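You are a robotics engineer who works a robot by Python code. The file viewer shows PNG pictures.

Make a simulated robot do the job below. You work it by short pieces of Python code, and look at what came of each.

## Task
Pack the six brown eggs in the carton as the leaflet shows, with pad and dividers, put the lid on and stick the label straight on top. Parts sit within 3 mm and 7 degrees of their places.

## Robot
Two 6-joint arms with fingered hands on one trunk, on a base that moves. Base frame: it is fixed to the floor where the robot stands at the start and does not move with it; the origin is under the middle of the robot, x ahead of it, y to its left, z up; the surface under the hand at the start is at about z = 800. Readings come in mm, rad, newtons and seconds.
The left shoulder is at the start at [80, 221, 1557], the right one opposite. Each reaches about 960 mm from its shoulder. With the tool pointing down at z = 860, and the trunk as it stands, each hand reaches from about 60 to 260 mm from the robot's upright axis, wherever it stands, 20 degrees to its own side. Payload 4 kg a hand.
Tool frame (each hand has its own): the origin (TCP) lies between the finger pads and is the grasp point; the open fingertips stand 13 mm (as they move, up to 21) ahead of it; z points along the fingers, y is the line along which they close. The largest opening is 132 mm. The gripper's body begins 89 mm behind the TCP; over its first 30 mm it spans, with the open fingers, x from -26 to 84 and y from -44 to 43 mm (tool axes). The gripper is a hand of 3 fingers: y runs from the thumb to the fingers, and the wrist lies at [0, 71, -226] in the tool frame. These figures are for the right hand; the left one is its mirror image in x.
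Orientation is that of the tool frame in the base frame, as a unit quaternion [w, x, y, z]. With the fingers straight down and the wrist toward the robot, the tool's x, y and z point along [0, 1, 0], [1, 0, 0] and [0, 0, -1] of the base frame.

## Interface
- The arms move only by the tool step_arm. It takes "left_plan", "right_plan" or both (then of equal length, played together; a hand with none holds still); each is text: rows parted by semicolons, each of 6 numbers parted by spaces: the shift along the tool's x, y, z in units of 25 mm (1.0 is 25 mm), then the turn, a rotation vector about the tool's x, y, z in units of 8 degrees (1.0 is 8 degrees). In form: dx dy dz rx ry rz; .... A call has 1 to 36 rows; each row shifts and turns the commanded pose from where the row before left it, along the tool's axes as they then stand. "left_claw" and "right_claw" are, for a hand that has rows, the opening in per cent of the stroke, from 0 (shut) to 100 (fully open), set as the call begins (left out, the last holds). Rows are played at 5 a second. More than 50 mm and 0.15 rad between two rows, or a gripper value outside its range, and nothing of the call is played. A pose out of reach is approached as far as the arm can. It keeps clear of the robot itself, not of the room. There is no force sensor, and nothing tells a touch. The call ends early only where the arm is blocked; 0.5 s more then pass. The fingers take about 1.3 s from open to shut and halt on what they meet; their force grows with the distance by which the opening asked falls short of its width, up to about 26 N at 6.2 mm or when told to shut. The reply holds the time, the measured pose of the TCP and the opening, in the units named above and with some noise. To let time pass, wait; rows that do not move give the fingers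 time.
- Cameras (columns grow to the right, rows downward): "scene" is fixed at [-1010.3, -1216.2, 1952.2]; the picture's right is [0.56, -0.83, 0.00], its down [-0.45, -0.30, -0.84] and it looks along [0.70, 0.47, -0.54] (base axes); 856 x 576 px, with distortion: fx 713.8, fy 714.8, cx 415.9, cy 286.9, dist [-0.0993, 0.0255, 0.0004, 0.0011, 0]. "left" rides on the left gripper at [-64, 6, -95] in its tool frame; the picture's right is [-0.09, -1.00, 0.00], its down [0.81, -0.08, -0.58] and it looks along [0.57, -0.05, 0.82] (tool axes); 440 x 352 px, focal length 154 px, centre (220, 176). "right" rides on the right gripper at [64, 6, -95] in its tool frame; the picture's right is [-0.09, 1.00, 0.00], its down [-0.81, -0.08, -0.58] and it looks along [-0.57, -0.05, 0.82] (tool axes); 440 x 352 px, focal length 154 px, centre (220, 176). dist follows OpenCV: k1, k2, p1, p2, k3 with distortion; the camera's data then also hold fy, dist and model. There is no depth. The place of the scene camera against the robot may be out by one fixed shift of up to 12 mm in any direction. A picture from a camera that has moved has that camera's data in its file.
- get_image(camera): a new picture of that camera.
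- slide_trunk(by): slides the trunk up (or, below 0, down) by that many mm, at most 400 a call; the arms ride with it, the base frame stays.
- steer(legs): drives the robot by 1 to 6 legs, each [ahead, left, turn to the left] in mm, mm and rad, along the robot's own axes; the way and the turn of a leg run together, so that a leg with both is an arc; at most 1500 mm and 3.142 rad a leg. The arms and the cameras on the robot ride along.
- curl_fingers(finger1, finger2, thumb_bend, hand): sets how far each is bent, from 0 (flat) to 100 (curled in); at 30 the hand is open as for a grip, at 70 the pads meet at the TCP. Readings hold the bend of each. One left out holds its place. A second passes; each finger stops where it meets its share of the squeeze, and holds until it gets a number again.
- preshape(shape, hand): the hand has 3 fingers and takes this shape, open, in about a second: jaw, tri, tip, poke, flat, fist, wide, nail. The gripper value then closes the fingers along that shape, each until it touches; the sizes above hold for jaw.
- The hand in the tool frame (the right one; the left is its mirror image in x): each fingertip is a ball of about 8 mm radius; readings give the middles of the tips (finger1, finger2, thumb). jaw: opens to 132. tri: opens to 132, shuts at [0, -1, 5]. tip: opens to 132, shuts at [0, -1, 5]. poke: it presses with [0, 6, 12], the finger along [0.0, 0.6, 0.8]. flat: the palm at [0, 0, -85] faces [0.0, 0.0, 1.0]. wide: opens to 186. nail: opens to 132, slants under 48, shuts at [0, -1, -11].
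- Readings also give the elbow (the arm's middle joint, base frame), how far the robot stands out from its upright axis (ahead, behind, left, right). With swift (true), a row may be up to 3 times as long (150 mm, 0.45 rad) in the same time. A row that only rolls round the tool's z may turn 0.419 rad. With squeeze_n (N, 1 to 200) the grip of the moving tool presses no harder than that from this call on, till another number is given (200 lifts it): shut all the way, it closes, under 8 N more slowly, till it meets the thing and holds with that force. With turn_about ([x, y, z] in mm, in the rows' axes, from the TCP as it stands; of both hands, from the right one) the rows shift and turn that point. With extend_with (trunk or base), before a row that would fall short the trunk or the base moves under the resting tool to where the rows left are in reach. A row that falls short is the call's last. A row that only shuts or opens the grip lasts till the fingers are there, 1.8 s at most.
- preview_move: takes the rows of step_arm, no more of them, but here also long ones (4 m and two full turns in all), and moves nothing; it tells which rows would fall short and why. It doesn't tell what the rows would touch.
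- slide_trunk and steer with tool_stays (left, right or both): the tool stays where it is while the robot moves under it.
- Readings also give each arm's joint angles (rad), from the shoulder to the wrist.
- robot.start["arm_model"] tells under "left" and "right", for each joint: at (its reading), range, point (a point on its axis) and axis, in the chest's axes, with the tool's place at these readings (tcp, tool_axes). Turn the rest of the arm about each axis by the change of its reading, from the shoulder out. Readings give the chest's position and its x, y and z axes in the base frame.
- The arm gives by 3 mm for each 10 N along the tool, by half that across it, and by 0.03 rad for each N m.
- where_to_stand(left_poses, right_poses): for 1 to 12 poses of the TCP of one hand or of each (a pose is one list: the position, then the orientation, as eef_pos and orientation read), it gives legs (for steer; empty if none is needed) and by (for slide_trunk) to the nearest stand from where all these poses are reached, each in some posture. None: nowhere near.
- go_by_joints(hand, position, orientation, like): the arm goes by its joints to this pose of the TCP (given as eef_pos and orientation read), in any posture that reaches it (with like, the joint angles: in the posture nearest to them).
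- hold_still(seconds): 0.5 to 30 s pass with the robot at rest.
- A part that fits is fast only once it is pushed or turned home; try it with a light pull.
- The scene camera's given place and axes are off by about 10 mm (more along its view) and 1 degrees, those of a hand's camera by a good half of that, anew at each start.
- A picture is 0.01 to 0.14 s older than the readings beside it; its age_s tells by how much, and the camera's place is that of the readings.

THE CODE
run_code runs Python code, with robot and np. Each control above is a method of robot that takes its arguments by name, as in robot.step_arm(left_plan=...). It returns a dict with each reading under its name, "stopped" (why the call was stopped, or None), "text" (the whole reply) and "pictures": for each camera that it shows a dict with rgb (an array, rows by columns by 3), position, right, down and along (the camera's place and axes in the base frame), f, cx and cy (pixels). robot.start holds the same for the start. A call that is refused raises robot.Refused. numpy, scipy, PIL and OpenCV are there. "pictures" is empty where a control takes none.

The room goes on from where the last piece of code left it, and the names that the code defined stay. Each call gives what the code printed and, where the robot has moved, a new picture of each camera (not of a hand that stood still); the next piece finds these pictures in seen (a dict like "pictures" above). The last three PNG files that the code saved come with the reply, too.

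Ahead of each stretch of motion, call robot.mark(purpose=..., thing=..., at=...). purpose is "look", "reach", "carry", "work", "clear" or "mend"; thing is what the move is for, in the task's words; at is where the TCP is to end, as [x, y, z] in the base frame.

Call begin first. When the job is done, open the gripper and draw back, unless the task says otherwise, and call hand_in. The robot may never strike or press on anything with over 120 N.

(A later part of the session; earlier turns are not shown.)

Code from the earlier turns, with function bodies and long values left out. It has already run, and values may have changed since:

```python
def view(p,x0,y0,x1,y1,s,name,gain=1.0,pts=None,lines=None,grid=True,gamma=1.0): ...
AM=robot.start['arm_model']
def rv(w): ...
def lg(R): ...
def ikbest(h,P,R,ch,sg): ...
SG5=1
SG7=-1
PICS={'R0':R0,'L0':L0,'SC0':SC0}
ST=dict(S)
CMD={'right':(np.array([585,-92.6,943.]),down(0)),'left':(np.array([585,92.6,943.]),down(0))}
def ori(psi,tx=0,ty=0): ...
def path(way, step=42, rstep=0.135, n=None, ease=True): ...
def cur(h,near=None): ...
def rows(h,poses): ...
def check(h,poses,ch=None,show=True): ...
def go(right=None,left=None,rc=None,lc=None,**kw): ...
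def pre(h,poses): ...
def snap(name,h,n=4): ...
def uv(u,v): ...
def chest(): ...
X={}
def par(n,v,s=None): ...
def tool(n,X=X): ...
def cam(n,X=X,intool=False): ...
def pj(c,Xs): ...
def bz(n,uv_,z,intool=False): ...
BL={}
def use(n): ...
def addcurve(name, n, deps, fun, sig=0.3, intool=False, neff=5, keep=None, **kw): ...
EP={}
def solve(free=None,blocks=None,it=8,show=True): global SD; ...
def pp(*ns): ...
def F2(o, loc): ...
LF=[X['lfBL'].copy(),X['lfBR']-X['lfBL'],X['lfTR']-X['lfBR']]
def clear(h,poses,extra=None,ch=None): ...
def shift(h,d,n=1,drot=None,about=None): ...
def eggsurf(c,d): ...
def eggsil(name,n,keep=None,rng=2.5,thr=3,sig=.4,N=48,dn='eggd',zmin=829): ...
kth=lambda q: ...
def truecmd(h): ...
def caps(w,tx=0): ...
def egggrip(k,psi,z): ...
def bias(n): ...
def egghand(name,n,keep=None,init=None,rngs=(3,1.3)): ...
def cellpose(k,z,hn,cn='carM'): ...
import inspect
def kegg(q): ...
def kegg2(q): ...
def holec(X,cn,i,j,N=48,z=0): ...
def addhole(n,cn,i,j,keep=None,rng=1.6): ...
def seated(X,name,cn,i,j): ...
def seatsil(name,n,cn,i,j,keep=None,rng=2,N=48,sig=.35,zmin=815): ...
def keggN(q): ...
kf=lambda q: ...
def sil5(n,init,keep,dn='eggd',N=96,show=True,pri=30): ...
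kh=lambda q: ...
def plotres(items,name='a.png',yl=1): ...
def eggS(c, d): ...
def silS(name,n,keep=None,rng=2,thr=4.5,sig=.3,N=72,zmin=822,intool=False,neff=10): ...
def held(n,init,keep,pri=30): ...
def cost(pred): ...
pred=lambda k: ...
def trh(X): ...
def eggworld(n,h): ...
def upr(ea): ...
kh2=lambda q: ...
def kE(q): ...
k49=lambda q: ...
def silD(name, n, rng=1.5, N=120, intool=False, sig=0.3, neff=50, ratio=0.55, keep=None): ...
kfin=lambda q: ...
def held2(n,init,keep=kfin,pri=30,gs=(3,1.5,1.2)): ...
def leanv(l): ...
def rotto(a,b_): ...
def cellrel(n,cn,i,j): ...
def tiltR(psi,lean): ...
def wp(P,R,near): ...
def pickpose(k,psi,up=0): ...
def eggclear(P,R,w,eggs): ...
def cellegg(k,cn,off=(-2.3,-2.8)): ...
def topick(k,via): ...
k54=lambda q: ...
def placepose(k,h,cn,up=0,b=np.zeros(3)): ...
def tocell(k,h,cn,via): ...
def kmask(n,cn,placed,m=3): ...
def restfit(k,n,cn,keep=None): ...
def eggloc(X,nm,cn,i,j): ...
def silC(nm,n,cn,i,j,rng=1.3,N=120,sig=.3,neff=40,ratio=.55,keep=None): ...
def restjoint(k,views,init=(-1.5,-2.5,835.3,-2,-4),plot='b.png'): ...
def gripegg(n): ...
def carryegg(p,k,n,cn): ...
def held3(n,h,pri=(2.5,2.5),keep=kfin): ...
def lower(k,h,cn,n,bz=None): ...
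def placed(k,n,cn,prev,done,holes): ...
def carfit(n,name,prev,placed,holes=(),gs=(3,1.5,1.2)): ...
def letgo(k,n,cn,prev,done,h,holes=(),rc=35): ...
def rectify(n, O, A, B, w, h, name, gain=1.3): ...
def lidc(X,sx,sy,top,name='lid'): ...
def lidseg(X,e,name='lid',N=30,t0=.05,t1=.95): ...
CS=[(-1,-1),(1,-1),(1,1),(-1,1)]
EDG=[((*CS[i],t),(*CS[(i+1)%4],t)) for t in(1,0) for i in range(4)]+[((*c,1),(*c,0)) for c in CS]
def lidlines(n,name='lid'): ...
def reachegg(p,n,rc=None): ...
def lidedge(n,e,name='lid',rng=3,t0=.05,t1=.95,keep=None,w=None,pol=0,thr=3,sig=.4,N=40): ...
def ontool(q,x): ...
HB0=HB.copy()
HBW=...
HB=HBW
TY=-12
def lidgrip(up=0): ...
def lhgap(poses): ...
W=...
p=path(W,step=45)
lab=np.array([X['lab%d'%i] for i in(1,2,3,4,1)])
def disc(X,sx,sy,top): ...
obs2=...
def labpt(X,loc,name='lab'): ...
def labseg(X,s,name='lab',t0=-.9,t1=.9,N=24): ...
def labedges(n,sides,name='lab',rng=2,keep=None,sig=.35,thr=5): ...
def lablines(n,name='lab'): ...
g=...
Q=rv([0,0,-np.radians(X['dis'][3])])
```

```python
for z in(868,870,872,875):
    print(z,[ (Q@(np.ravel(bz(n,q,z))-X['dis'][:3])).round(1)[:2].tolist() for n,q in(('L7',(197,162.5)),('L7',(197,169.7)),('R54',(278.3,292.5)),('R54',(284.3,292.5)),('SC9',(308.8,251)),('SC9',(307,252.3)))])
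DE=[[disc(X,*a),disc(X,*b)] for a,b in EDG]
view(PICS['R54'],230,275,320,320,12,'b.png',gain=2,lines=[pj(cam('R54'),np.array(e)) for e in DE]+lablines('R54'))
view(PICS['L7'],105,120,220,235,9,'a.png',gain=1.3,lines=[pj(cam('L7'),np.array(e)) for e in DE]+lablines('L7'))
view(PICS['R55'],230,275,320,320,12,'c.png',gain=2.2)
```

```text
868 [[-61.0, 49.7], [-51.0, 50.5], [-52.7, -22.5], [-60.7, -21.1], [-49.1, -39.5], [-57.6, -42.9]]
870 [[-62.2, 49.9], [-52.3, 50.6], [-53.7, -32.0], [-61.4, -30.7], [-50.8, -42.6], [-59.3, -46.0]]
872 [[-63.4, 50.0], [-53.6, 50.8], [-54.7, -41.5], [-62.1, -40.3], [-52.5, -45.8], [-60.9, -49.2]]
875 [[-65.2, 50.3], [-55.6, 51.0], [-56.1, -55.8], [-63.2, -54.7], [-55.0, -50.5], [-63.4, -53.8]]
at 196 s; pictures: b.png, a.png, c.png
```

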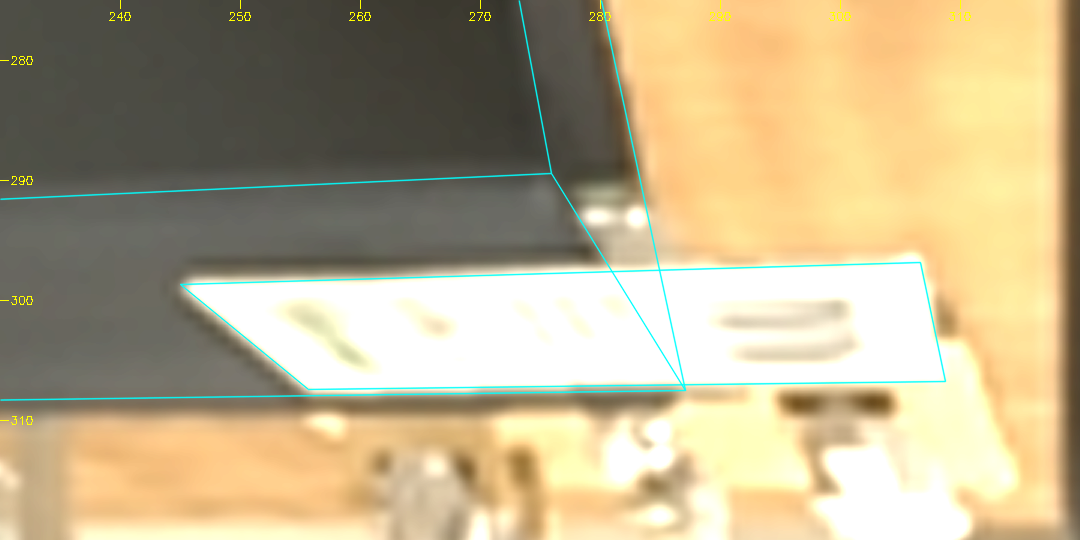

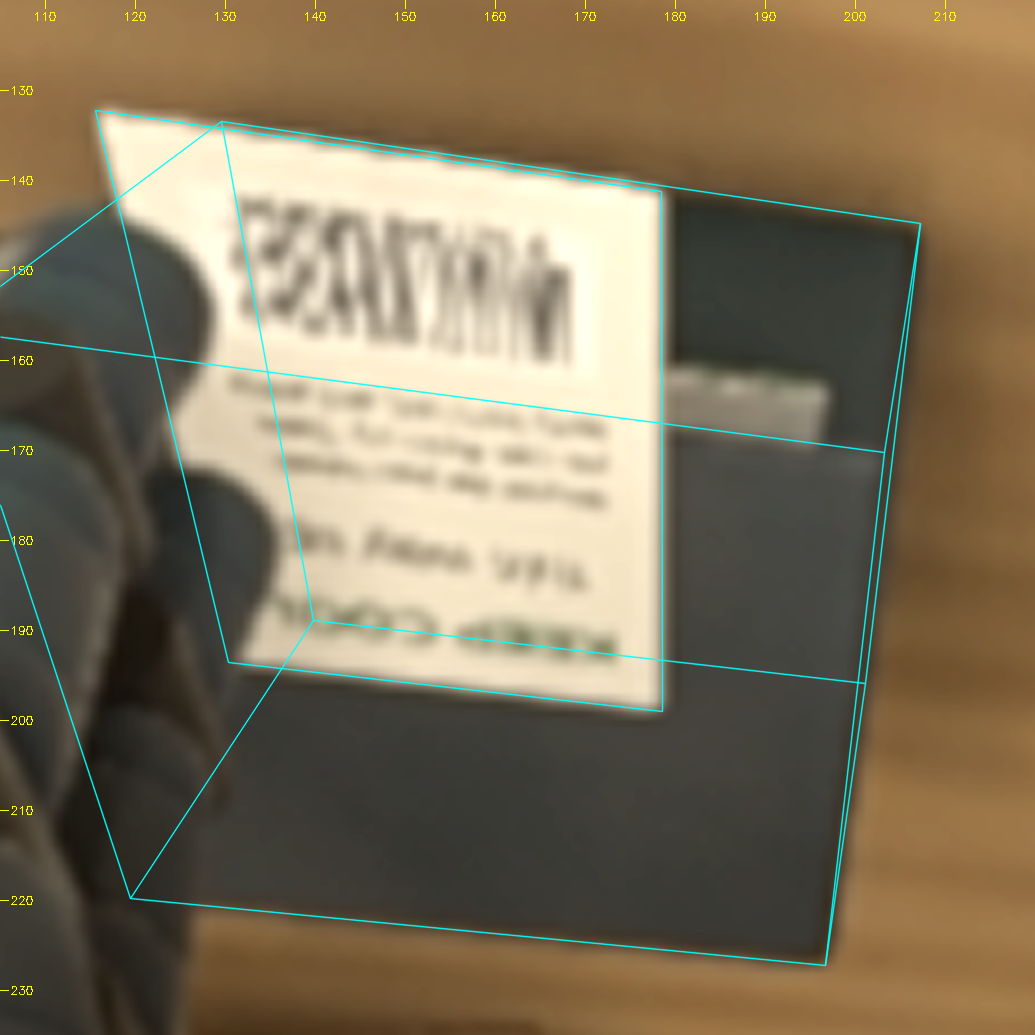

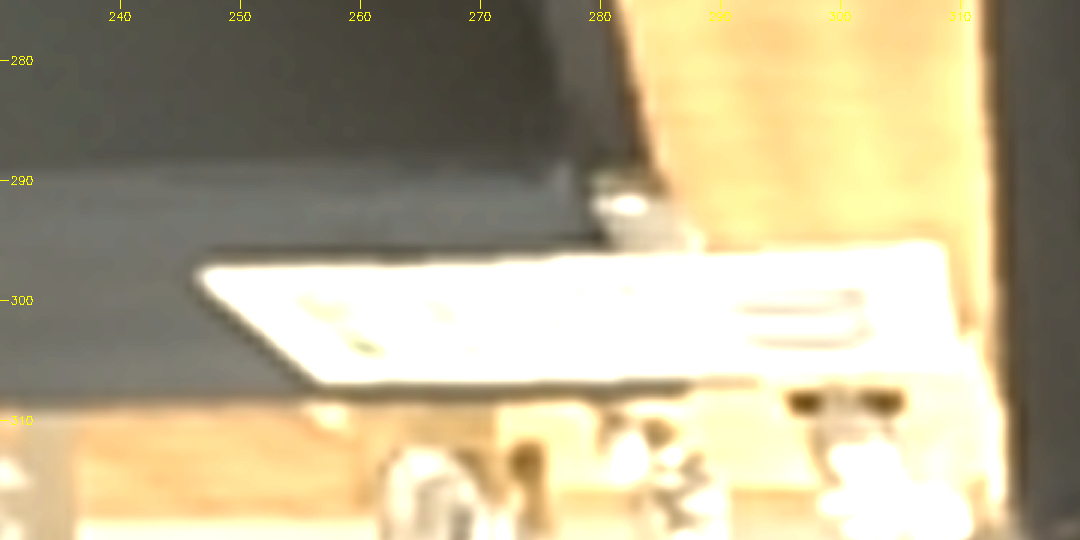

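```python
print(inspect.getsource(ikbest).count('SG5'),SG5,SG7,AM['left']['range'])
Ql=rv([0,0,np.radians(X['lab'][3])])
def labgrip(skew,up=0,xl=-32.3,ty=0):
    # thumb and finger2 (tool x=+12) opposite each other across the label at xl
    R=ori(X['lab'][3]-90+skew,0,ty);mid=labpt(X,[xl,0,-.5])[0];return mid-R@np.array([6,-.3,4.9])+[0,0,up],R
for sk in(-9,0,9):
    P,R=labgrip(sk);print(sk,P,[(Ql.T@(P+R@np.array(t)-X['lab'][:3])).round(1).tolist() for t in([12,37.4,5.3],[-12,37.4,5.3],[0,-38.4,4.4])])
    p=path([cur('left',-100),wp(*labgrip(sk,30),-100),wp(P,R,-100)],step=30);check('left',p)
for psm,v1,v2,ty in((116,135,85,-5),(130,128,72,-3),(140,120,65,0),(135,125,60,-5)):
    W=[cur('right',120),uv(540,v1)+[908,(psm+123)/2,0,ty],uv(445,v2)+[903,psm,0,ty],uv(385,-35)+[900,psm-10,0,-8],uv(358,-170)+[900,92,0,TY],lidgrip(48),lidgrip(26)]
    p=path(W,step=45);print(psm,len(p));clear('right',p[:9]);lhgap(p[:9]);check('right',p)
```

```text
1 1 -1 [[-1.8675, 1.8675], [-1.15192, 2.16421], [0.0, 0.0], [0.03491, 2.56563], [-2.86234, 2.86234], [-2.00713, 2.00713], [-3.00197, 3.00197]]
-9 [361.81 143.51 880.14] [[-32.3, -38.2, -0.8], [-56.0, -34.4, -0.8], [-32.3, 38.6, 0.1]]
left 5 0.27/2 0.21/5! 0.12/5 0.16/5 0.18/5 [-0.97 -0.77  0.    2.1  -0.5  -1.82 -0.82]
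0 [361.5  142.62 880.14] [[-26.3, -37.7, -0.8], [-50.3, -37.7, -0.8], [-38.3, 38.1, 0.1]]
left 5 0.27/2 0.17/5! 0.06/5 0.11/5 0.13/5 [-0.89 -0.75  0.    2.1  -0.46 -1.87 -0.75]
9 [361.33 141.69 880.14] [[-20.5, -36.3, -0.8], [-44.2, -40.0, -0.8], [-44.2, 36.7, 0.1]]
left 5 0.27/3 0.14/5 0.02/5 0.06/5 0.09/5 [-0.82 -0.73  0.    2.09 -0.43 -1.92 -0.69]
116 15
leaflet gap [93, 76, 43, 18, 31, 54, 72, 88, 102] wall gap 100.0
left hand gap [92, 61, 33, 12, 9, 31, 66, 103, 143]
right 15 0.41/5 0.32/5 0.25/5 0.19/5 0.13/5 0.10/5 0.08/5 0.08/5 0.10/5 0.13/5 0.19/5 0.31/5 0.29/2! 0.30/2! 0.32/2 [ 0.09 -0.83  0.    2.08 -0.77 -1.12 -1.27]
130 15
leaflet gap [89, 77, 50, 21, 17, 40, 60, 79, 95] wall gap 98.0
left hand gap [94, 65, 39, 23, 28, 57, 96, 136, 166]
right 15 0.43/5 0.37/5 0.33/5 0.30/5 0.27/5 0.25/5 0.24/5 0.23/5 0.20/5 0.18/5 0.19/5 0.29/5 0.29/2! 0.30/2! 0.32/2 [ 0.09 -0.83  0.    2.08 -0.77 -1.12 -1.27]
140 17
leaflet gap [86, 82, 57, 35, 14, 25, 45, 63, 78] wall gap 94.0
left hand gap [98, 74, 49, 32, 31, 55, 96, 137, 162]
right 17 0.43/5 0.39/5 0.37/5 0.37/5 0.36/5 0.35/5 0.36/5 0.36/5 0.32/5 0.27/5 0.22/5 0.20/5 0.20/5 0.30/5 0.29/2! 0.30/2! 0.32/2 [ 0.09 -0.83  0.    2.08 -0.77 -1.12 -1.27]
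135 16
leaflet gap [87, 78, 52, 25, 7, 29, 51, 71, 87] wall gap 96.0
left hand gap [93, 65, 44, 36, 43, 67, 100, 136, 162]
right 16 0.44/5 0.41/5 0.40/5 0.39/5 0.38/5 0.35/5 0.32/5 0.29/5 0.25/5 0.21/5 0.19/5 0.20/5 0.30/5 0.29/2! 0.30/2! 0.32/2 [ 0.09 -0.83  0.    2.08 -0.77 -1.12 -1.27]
at 196 s; pictures: none, as the robot has not moved
```

```python
W=[cur('right',120),uv(540,132)+[908,126,0,-3],uv(445,76)+[903,130,0,-3],uv(385,-35)+[900,120,0,-8],uv(358,-170)+[900,92,0,TY],lidgrip(48),lidgrip(26)]
pR=path(W,step=45);pR+=[(np.array(lidgrip(u)[:3]),ori(*lidgrip()[3:])) for u in(12,3,0)]
P,R=labgrip(-9)
pl=path([cur('left',-100),[372,175,918,-112,0,0],wp(*labgrip(-9,24),-100)],n=5)+[labgrip(-9,u) for u in(12,3,0)]
pL=[CMD['left']]*(len(pR)-len(pl))+pl
print(len(pR),np.round([q[0] for q in pl]).tolist());clear('right',pR);check('left',pl)
t=robot.preview_move(right_plan=rows('right',pR),left_plan=rows('left',pL))['text'];print(t)
```

```text
19 [[378.0, 204.0, 931.0], [375.0, 187.0, 923.0], [370.0, 168.0, 915.0], [364.0, 150.0, 907.0], [362.0, 144.0, 904.0], [362.0, 144.0, 892.0], [362.0, 144.0, 883.0], [362.0, 144.0, 880.0]]
leaflet gap [90, 82, 56, 29, 16, 33, 52, 69, 86, 101, 114, 128, 140, 150, 141, 134, 127, 123, 122] wall gap 97.0
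left 8 0.27/2 0.28/2 0.24/5 0.16/5 0.13/5 0.16/5 0.18/5 0.18/5 [-0.97 -0.77  0.    2.1  -0.5  -1.82 -0.82]
every row is in reach
left fingertips at the last pose, as now bent (base frame): [[318.0, 83.0, 875.0], [339.0, 72.0, 875.0], [396.0, 210.0, 876.0]]
right fingertips at the last pose, as now bent (base frame): [[284.0, -265.0, 854.0], [307.0, -272.0, 859.0], [241.0, -462.0, 859.0]]
at 196 s; pictures: scene
```

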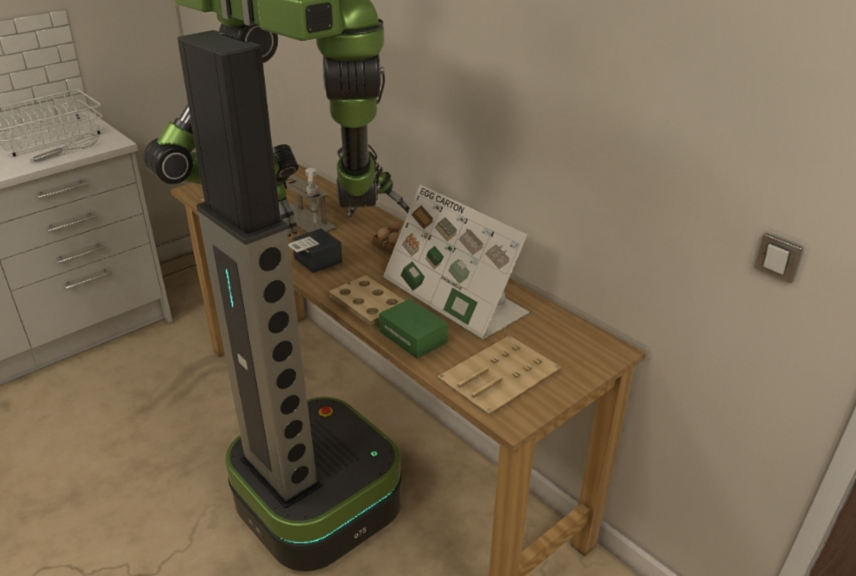

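```python
robot.mark(purpose='reach',thing='lid',at=pR[-1][0].tolist())
r=go(right=pR,left=pL,lc=58)
snap('R81','right',8);use('R81');snap('L8','left',8);use('L8');print(ST['right_fingertips'],ST['left_fingertips'])
view(PICS['R81'],0,0,440,352,2.8,'a.png',gain=1.4,lines=lidlines('R81'))
view(PICS['L8'],120,90,330,270,5.5,'b.png',gain=1.2,lines=lablines('L8'))
```

```text
right t 201.7 meas [ 269.2 -363.1  848.3] [ 74.06  -0.06 -12.05] | meas-cmd [-1.74  0.98  1.69] [ 0.05 -0.06 -0.29] | w 184.0 bend [1.0, 2.0, 24.0] q [0.073, -0.815, 0.0, 1.998, -0.792, -1.091, -1.197] chest [169.5, -30.4, 1518.3] stopped None
left t 201.7 meas [361.9 143.6 879.3] [-116.71    0.08    0.33] | meas-cmd [ 0.09  0.09 -0.84] [-0.08 -0.33  0.08] | w 76.0 bend [47.0, 47.0, 47.0] q [-0.988, -0.78, 0.0, 2.108, -0.497, -1.824, -0.794] chest [169.5, -30.4, 1518.3] stopped None
[[12.0, 102.4, -12.6], [-12.2, 101.2, -12.6], [0.0, -101.0, -12.7]] [[-12.3, 46.4, 5.6], [11.4, 46.0, 4.7], [0.0, -46.7, 3.8]]
at 202 s; pictures: scene, right, left, a.png, b.png
```

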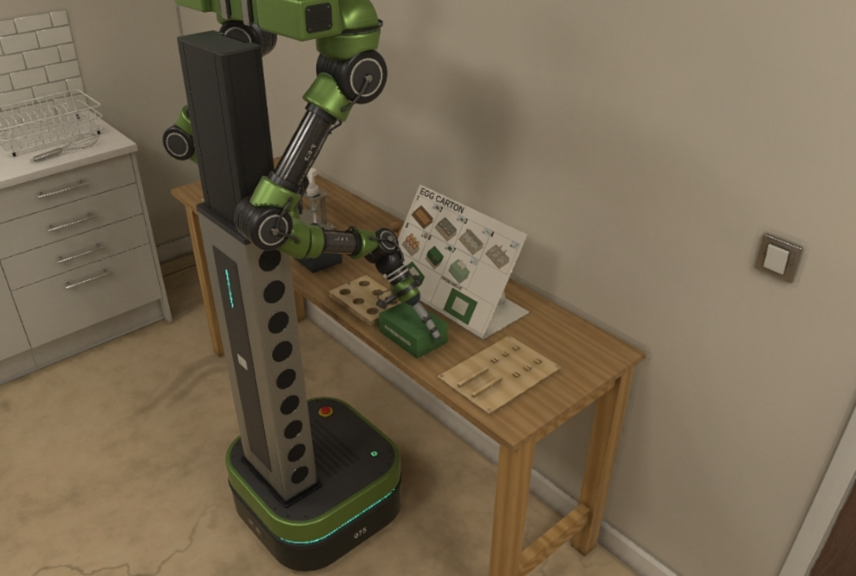

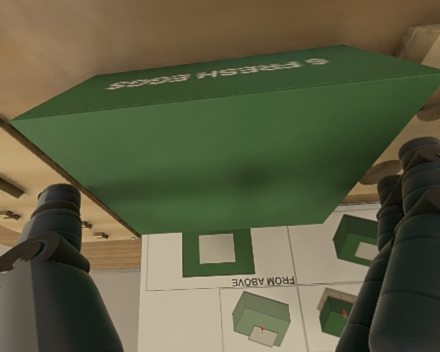

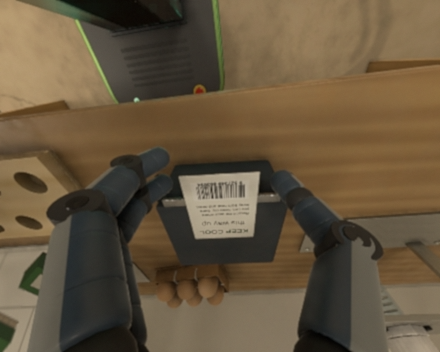

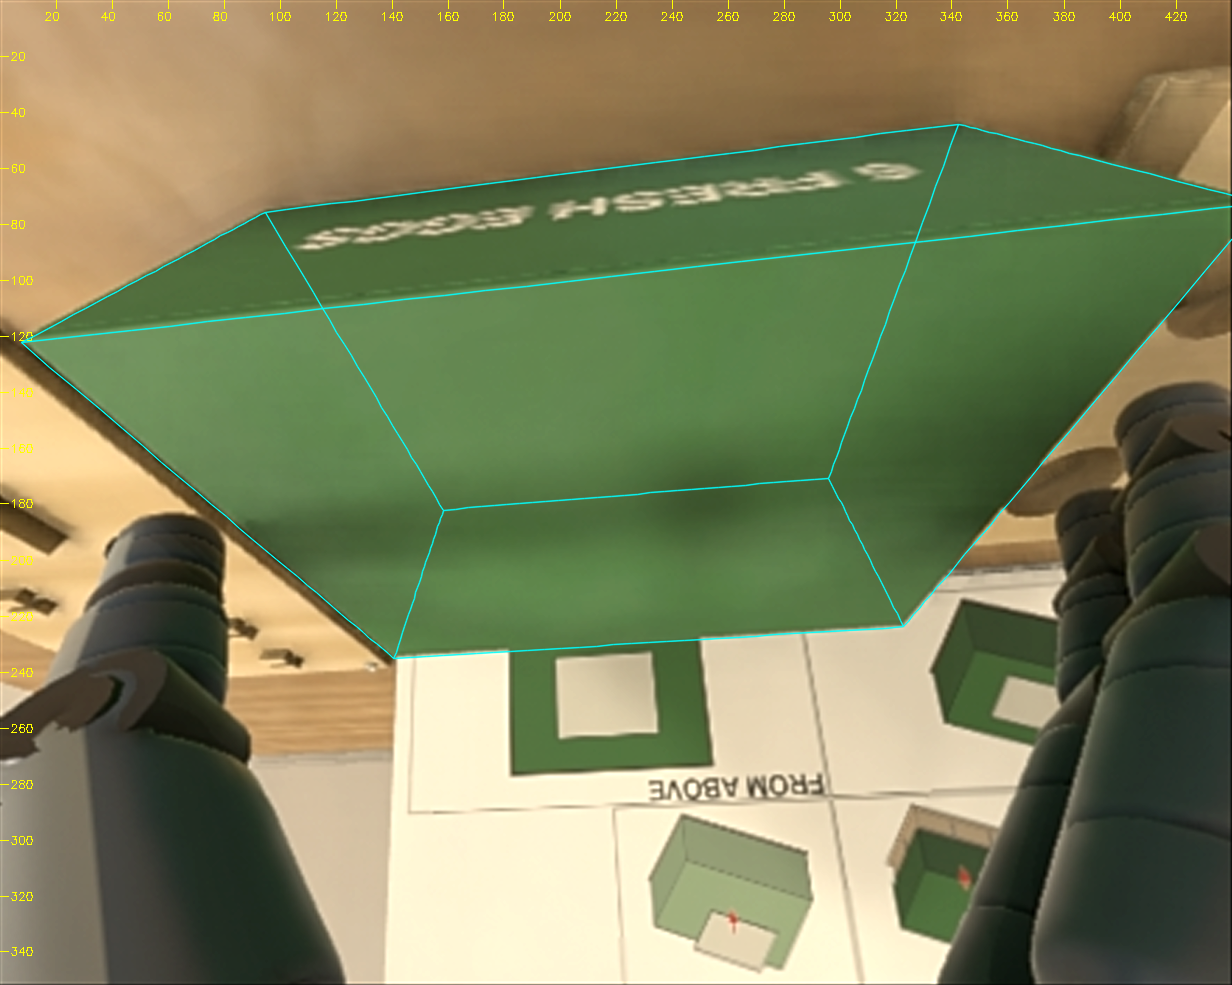

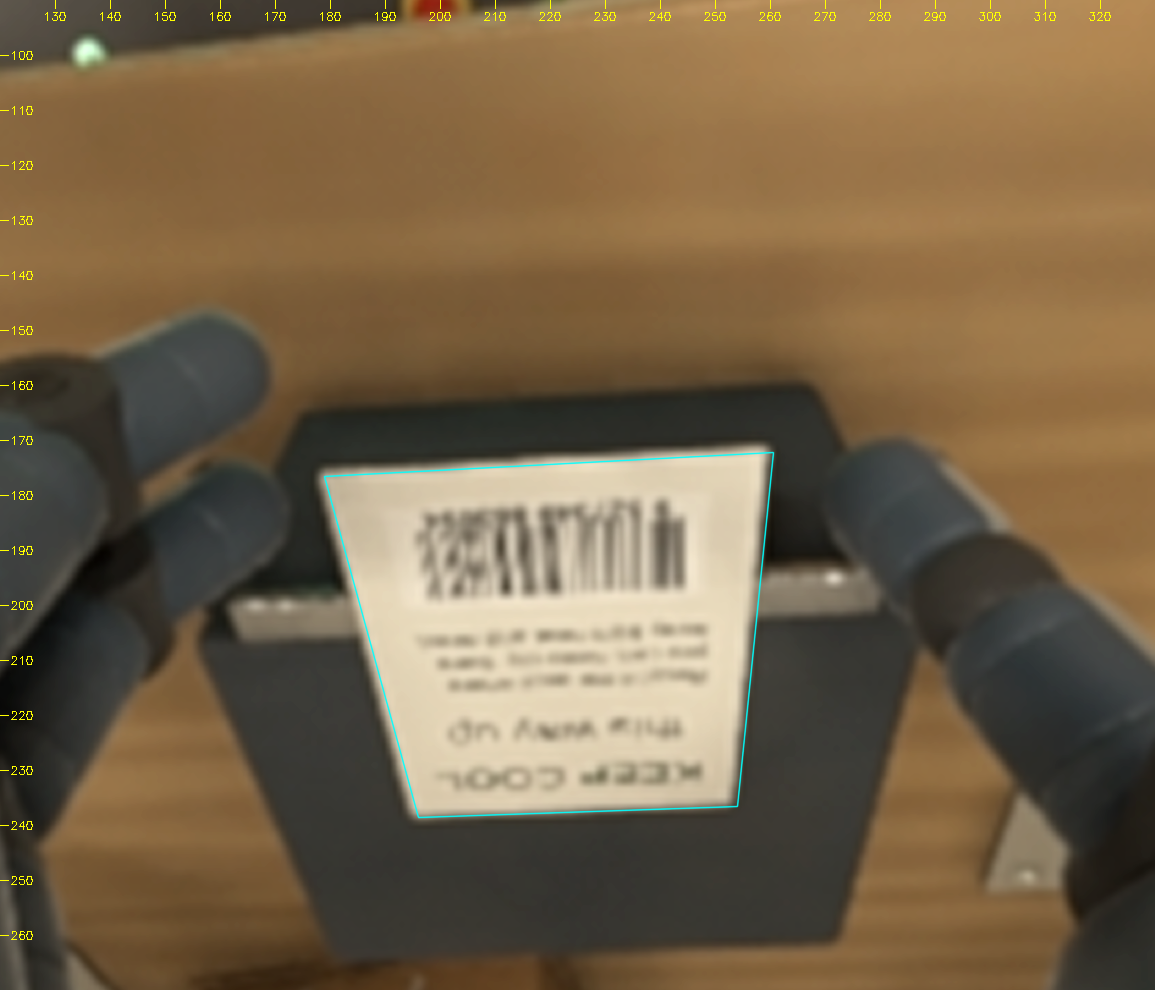

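```python
for g in(2.5,1.5):
    for e in(0,1,2,3,7,8,11): lidedge('R81',e,rng=g)
    labedges('L8',[0,1,2,3],rng=g)
    solve(['lid','lidd','dR76','dR72','dR81','lab','labd','dL7','dL8','dR54','dR55'],blocks=lambda k:k.startswith('lid') or k.startswith('labS'))
pp('lid','lidd','dR81','lab','labd','dL8')
P,R=tool('R81');print('lid top centre in tool',R.T@(X['lid'][:3]-P),bias('R81'))
P,R=tool('L8');Ql=rv([0,0,np.radians(X['lab'][3])]);print([(Ql.T@(P+R@np.array(t)-X['lab'][:3])).round(1).tolist() for t in([12,37.4,5.2],[-12,37.4,5.2],[0,-38.4,4.2])],bias('L8'))
O=LF[0]+LF[2];rectify('R81',O,LF[1],-LF[2],1260,900,'a.png',gain=1.1)
view(PICS['R81'],60,30,380,130,4,'b.png',gain=1.8,pts=np.vstack([v for k,v in EP.items() if k.startswith('lidE') and 'R81' in k]))
```

```text
rms 0.2 {}
rms 0.19 {}
lid [ 270.84 -364.11  862.    -15.69] +- [0.31 0.27 0.29 0.05]
lidd [53.63 78.06 61.88] +- [0.18 0.22 0.33]
dR81 [ 0.18 -0.04  0.2   0.08  0.31  0.24] +- [0.33 0.27 0.31 0.85 0.73 0.76]
lab [397.4  130.96 875.99 -17.88   0.37   0.03] +- [0.36 0.36 0.32 0.18 0.16 0.22]
labd [40.59 30.52] +- [0.18 0.13]
dL8 [ 0.75  0.25 -0.12  0.15  0.23  0.1 ] +- [0.35 0.38 0.35 0.89 0.88 0.89]
lid top centre in tool [ -4.14  -0.19 -13.52] [-1.22  0.52  1.31]
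[[-31.3, -36.9, -1.1], [-55.0, -33.2, -1.2], [-31.5, 39.9, -0.0]] [ 0.54  0.79 -0.04]
at 202 s; pictures: a.png, b.png
```

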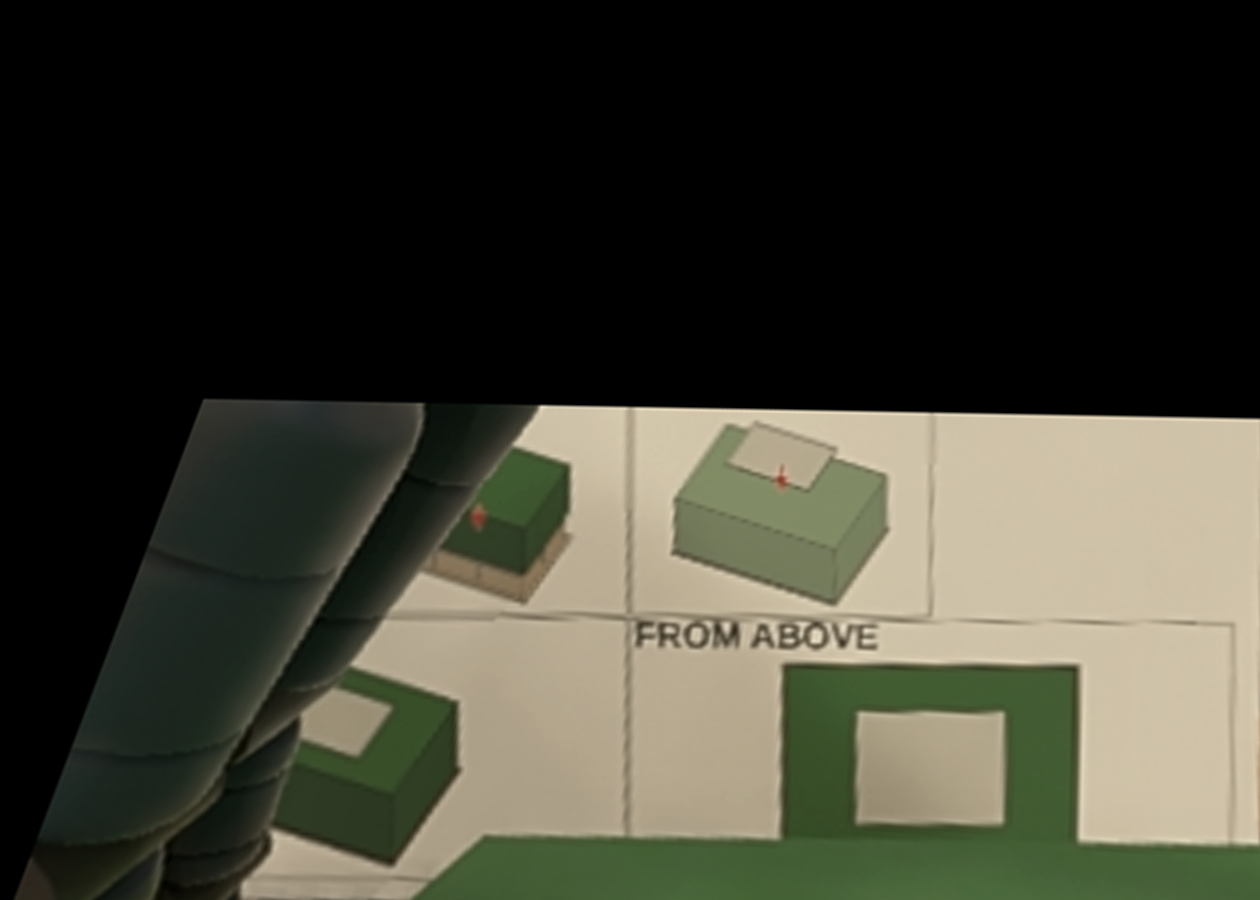

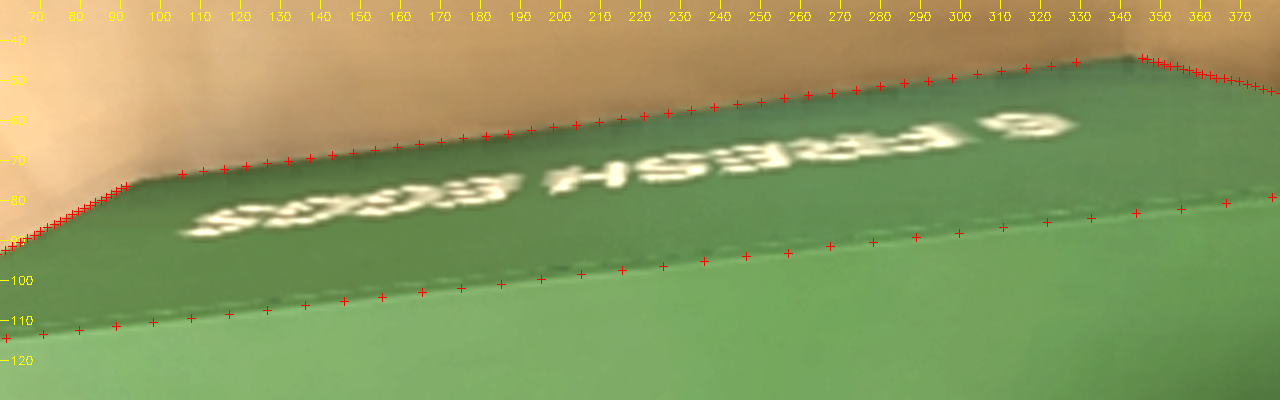

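```python
r=go(right=shift('right',[0,0,-1.6],1),left=shift('left',Ql@[-.8,-1.5,0],1),rc=0,squeeze_n=10)
print(ST['right_fingertips'])
snap('R82','right',8);use('R82')
view(PICS['R82'],0,0,440,352,2.8,'a.png',gain=1.6,lines=lidlines('R82'))
```

```text
right t 202.6 meas [ 268.6 -364.1  845.6] [ 74.06  -0.06 -12.05] | meas-cmd [-2.34 -0.02  0.59] [ 0.05 -0.06 -0.29] | w 164.9 bend [12.0, 13.0, 31.0] q [0.073, -0.812, 0.0, 1.991, -0.794, -1.087, -1.194] chest [169.5, -30.5, 1518.3] stopped None
left t 202.6 meas [360.6 141.2 880.5] [-116.71    0.08    0.33] | meas-cmd [ 0.01 -1.13  0.36] [-0.08 -0.33  0.08] | w 76.0 bend [47.0, 47.0, 47.0] q [-1.011, -0.778, 0.0, 2.108, -0.487, -1.838, -0.777] chest [169.5, -30.5, 1518.3] stopped None
[[12.0, 92.9, -7.0], [-12.4, 92.3, -6.3], [-0.1, -92.3, -6.0]]
at 203 s; pictures: scene, right, a.png
```

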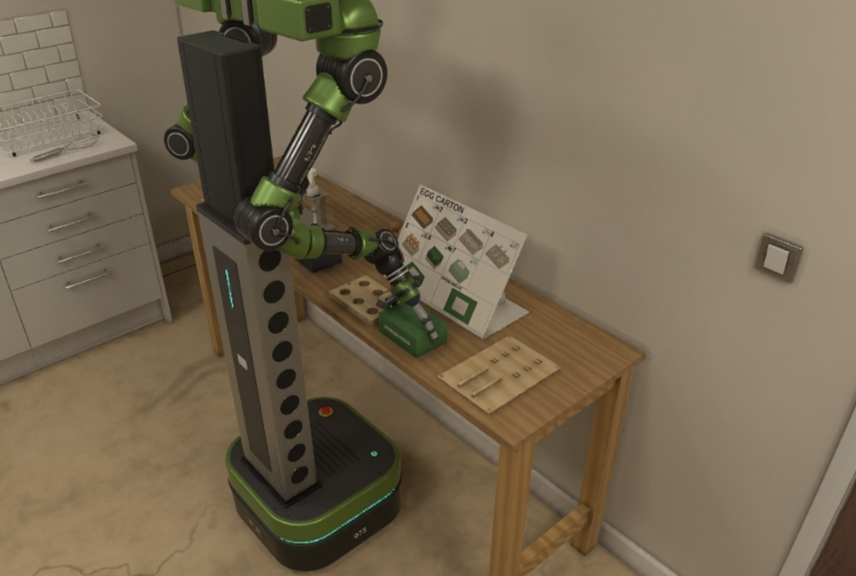

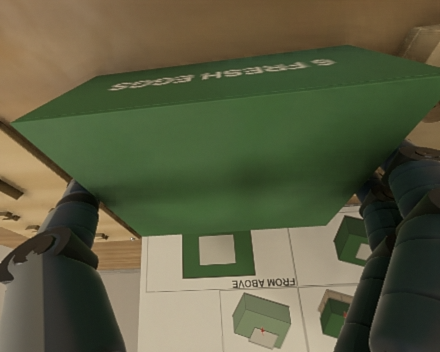

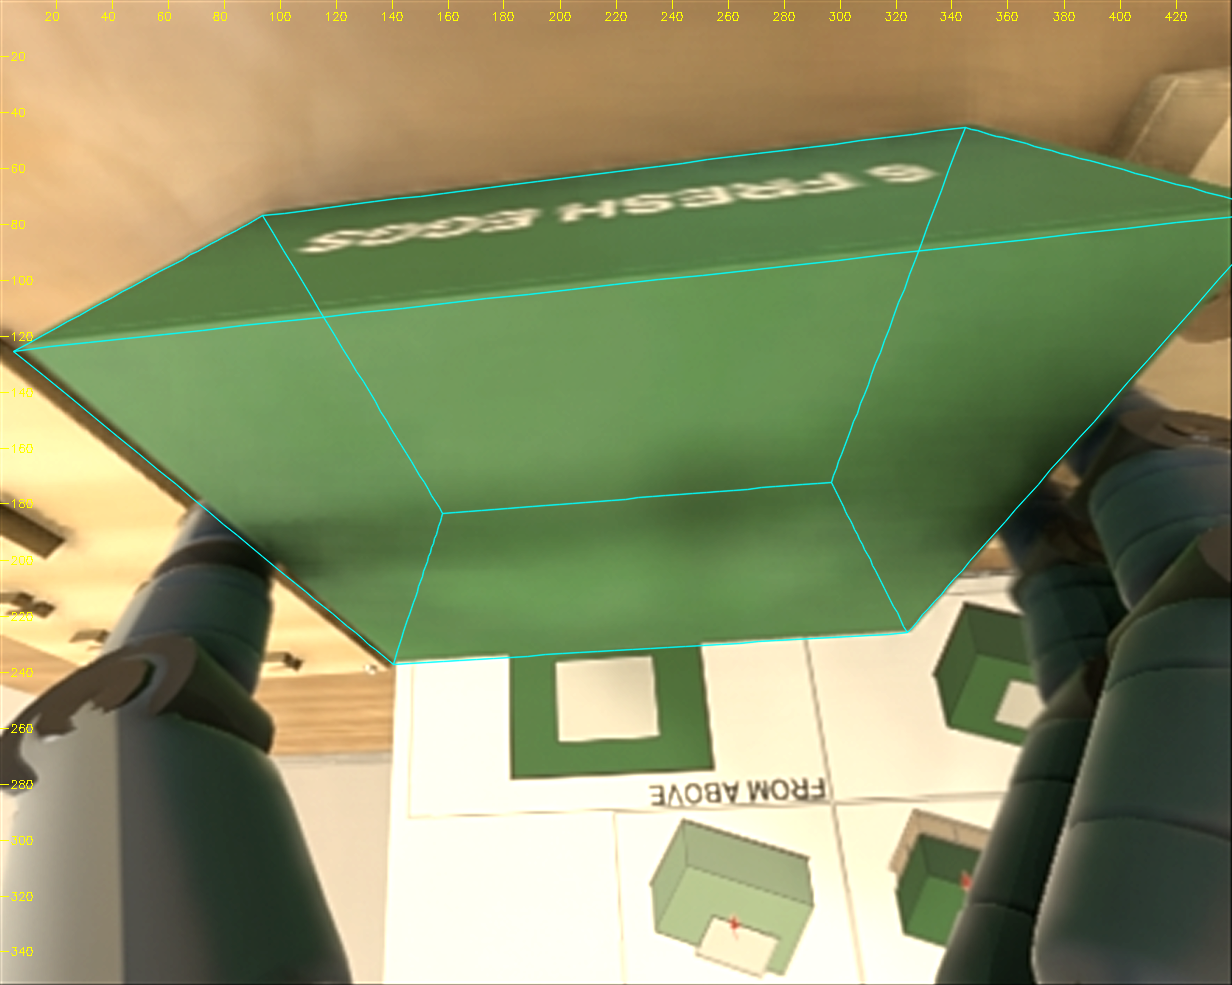

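```python
def hlc(X,nm,sx,sy,top):
    d=X['lidd'];h=X[nm];return h[:3]+RL0@rv(np.radians(h[3:]))@np.array([sx*d[0],sy*d[1],0 if top else -d[2]])
P,R=tool('R81');RL0=R.T@rv([0,0,np.radians(X['lid'][3])])
def hlseg(X,nm,e,t0=0,t1=1,N=30):
    a,b=hlc(X,nm,*EDG[e][0]),hlc(X,nm,*EDG[e][1]);return a+np.linspace(t0,t1,N)[:,None]*(b-a)
kl=lambda q:not((q[0]<108 and 172<q[1]<215) or (q[0]>352 and 130<q[1]<200))
def lidhand(n,init,gs=(4,2,1.3),edges=(0,1,2,3,7,8,11)):
    nm='hl'+n;use(n);par(nm,init,[5,5,5,5,5,5]);c=cam(n,X,True)
    for g in gs:
        for e in edges:
            q=pj(c,hlseg(X,nm,e,.05,.95,200));ok=(q[:,0]>3)&(q[:,0]<436)&(q[:,1]>3)&(q[:,1]<348);ts=np.linspace(.05,.95,200)[ok]
            if len(ts)>8: addcurve(f'{nm}E{e}',n,[nm,'lidd'],lambda X,e=e,a=ts[0],b=ts[-1]:hlseg(X,nm,e,a,b,40),rng=g,intool=True,keep=kl,thr=2.5,sig=.35)
        solve([nm],show=g==gs[-1],blocks=lambda k:k.startswith(nm))
    pp(nm);return [pj(c,hlseg(X,nm,e)) for e in edges]
def lidworld(n,h=None):
    P,R=tool(n);h=X['hl'+n] if h is None else h;return P+R@h[:3],R@RL0@rv(np.radians(h[3:]))
lidhand('R82',[-4,0,-15,0,0,0])
robot.mark(purpose='carry',thing='lid',at=[664,-45,849])
r=go(right=shift('right',[0,0,12],2));print(ST['right_fingertips'])
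snap('R83','right',8);L=lidhand('R83',X['hlR82'])
Pl,Rl=lidworld('R83');print(Pl,np.degrees(lg(Rl)))
view(PICS['R83'],0,0,440,352,2.8,'a.png',gain=1.6,lines=L)
```

```text
rms 0.23 {}
hlR82 [ -4.57   1.5  -15.2   -0.07  -0.    -0.04] +- [0.03 0.34 0.06 0.18 0.05 0.07]
right t 204.3 meas [ 270.4 -363.2  857.4] [ 74.17  -0.04 -11.93] | meas-cmd [-0.54  0.88  0.39] [ 0.05  0.05 -0.17] | w 159.8 bend [18.0, 19.0, 32.0] q [0.068, -0.824, 0.0, 2.033, -0.785, -1.112, -1.211] chest [169.3, -30.3, 1518.3] stopped None
[[12.4, 86.6, -2.7], [-11.9, 85.7, -2.8], [0.3, -86.3, -3.3]]
rms 1.33 {'hlR83E2@R83': 2.0}
hlR83 [ -3.95   3.01 -12.59  -0.96  -0.09  -0.31] +- [0.04 0.38 0.08 0.2  0.06 0.07]
[ 272.16 -360.6   870.83] [ -1.08   0.08 -15.92]
at 204 s; pictures: scene, right, a.png
```

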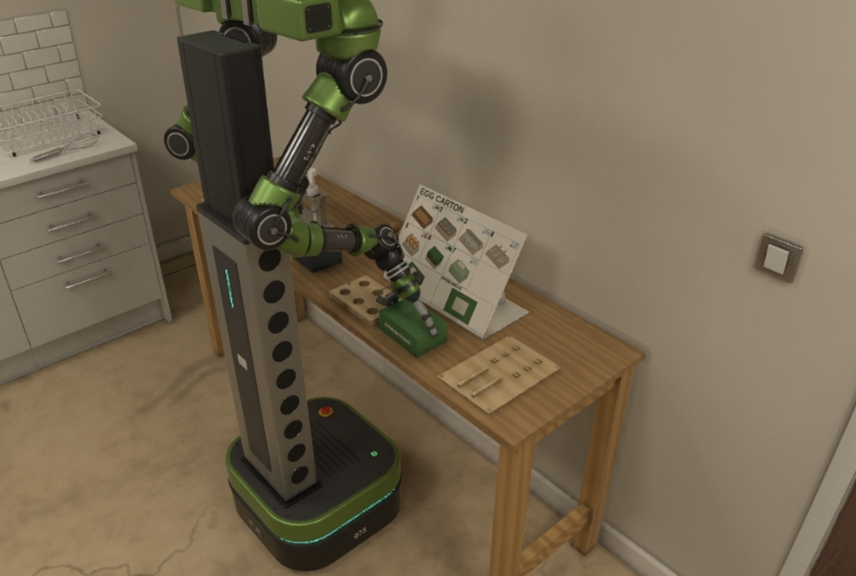

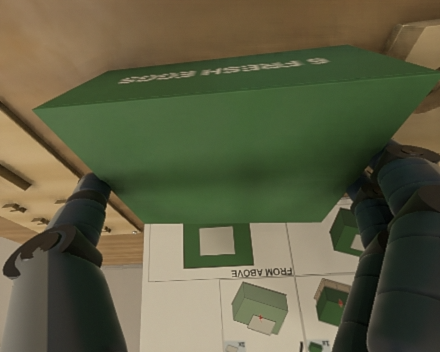

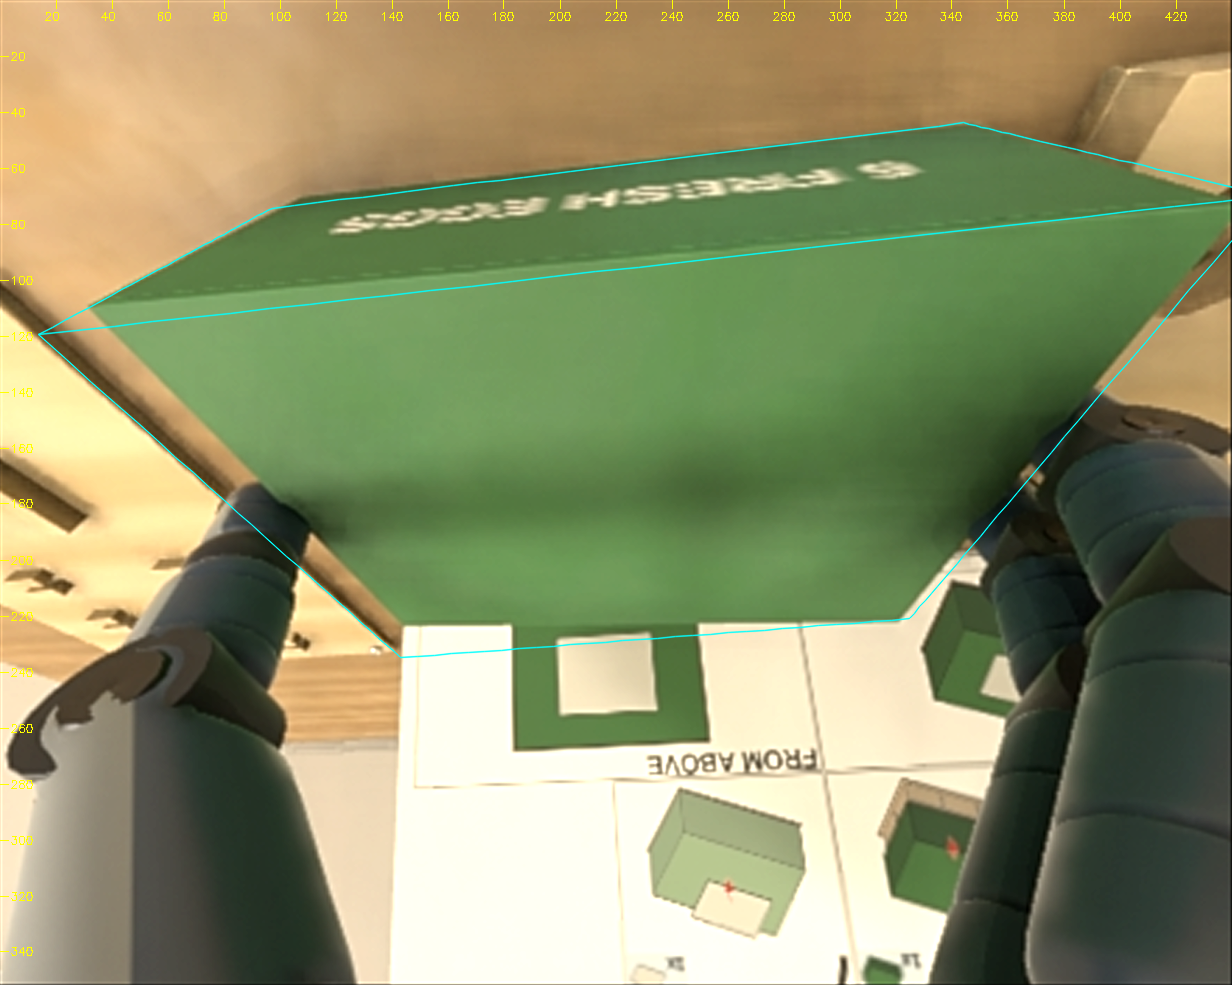

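```python
from scipy.optimize import least_squares
def lidinit(n,pts):
    c=cam(n,X,True)
    def f(h):
        X['_t']=h;return np.concatenate([pj(c,hlc(X,'_t',*k)[None])[0]-q for k,q in pts.items()])
    h=least_squares(f,[-4,0,-10,0,0,0]).x;X.pop('_t');return h
h=lidinit('R83',{(-1,-1,1):(32,109),(1,-1,1):(143.5,223),(1,1,1):(321,221.5),(-1,-1,0):(107,70.5),(-1,1,0):(344,44)})
kl=lambda q:not((q[0]<115 and 168<q[1]<200) or (q[0]>345 and 130<q[1]<200))
L=lidhand('R83',h,gs=(2,1.3))
Pl,Rl=lidworld('R83');print(Pl,np.degrees(lg(Rl)))
P,R=tool('R83');print([round((P+R@hlc(X,'hlR83',a,b,0))[2],1) for a,b in CS])
hh=X['hlR83'];M=RL0@rv(np.radians(hh[3:]));print([(M.T@(np.array(t)-hh[:3])).round(1).tolist() for t in ST['right_fingertips']])
view(PICS['R83'],0,0,440,352,2.8,'a.png',gain=1.6,lines=L)
```

```text
rms 0.17 {}
hlR83 [-3.25  0.16 -7.54  3.16 -0.02 -0.24] +- [0.03 0.32 0.07 0.19 0.05 0.06]
[ 271.73 -363.44  865.74] [  3.03  -0.41 -15.85]
[np.float64(799.8), np.float64(799.8), np.float64(808.1), np.float64(808.1)]
[[-14.4, 85.9, -12.6], [9.4, 85.3, -7.4], [-2.5, -86.6, -0.3]]
at 204 s; pictures: a.png
```

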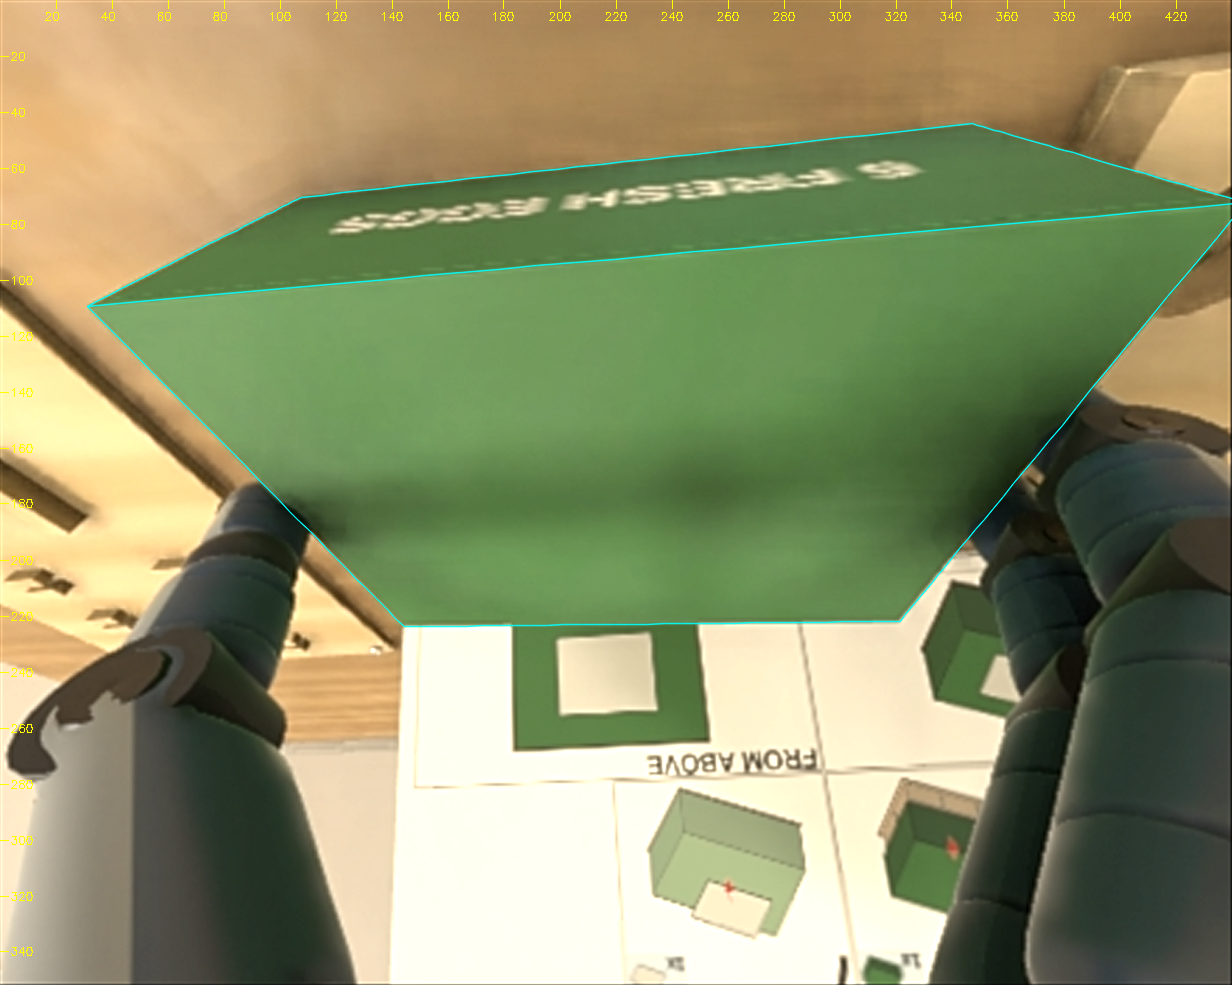

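```python
c=cam('R83',X,True);L=[]
for x,s in((0,-1),(12,1)):
    for y in range(60,101,10): L.append(pj(c,np.array([[x,s*y,z] for z in(-50,10)],float)))
    for z in range(-50,11,10): L.append(pj(c,np.array([[x,s*y,z] for y in(60,100)],float)))
view(PICS['R83'],0,160,130,290,8,'a.png',gain=3,lines=L[:12],pts=pj(c,PICS['R83']['tips']))
view(PICS['R83'],320,120,440,250,8,'b.png',gain=3.5,lines=L[12:],pts=pj(c,PICS['R83']['tips']))
```

```text
at 204 s; pictures: a.png, b.png
```

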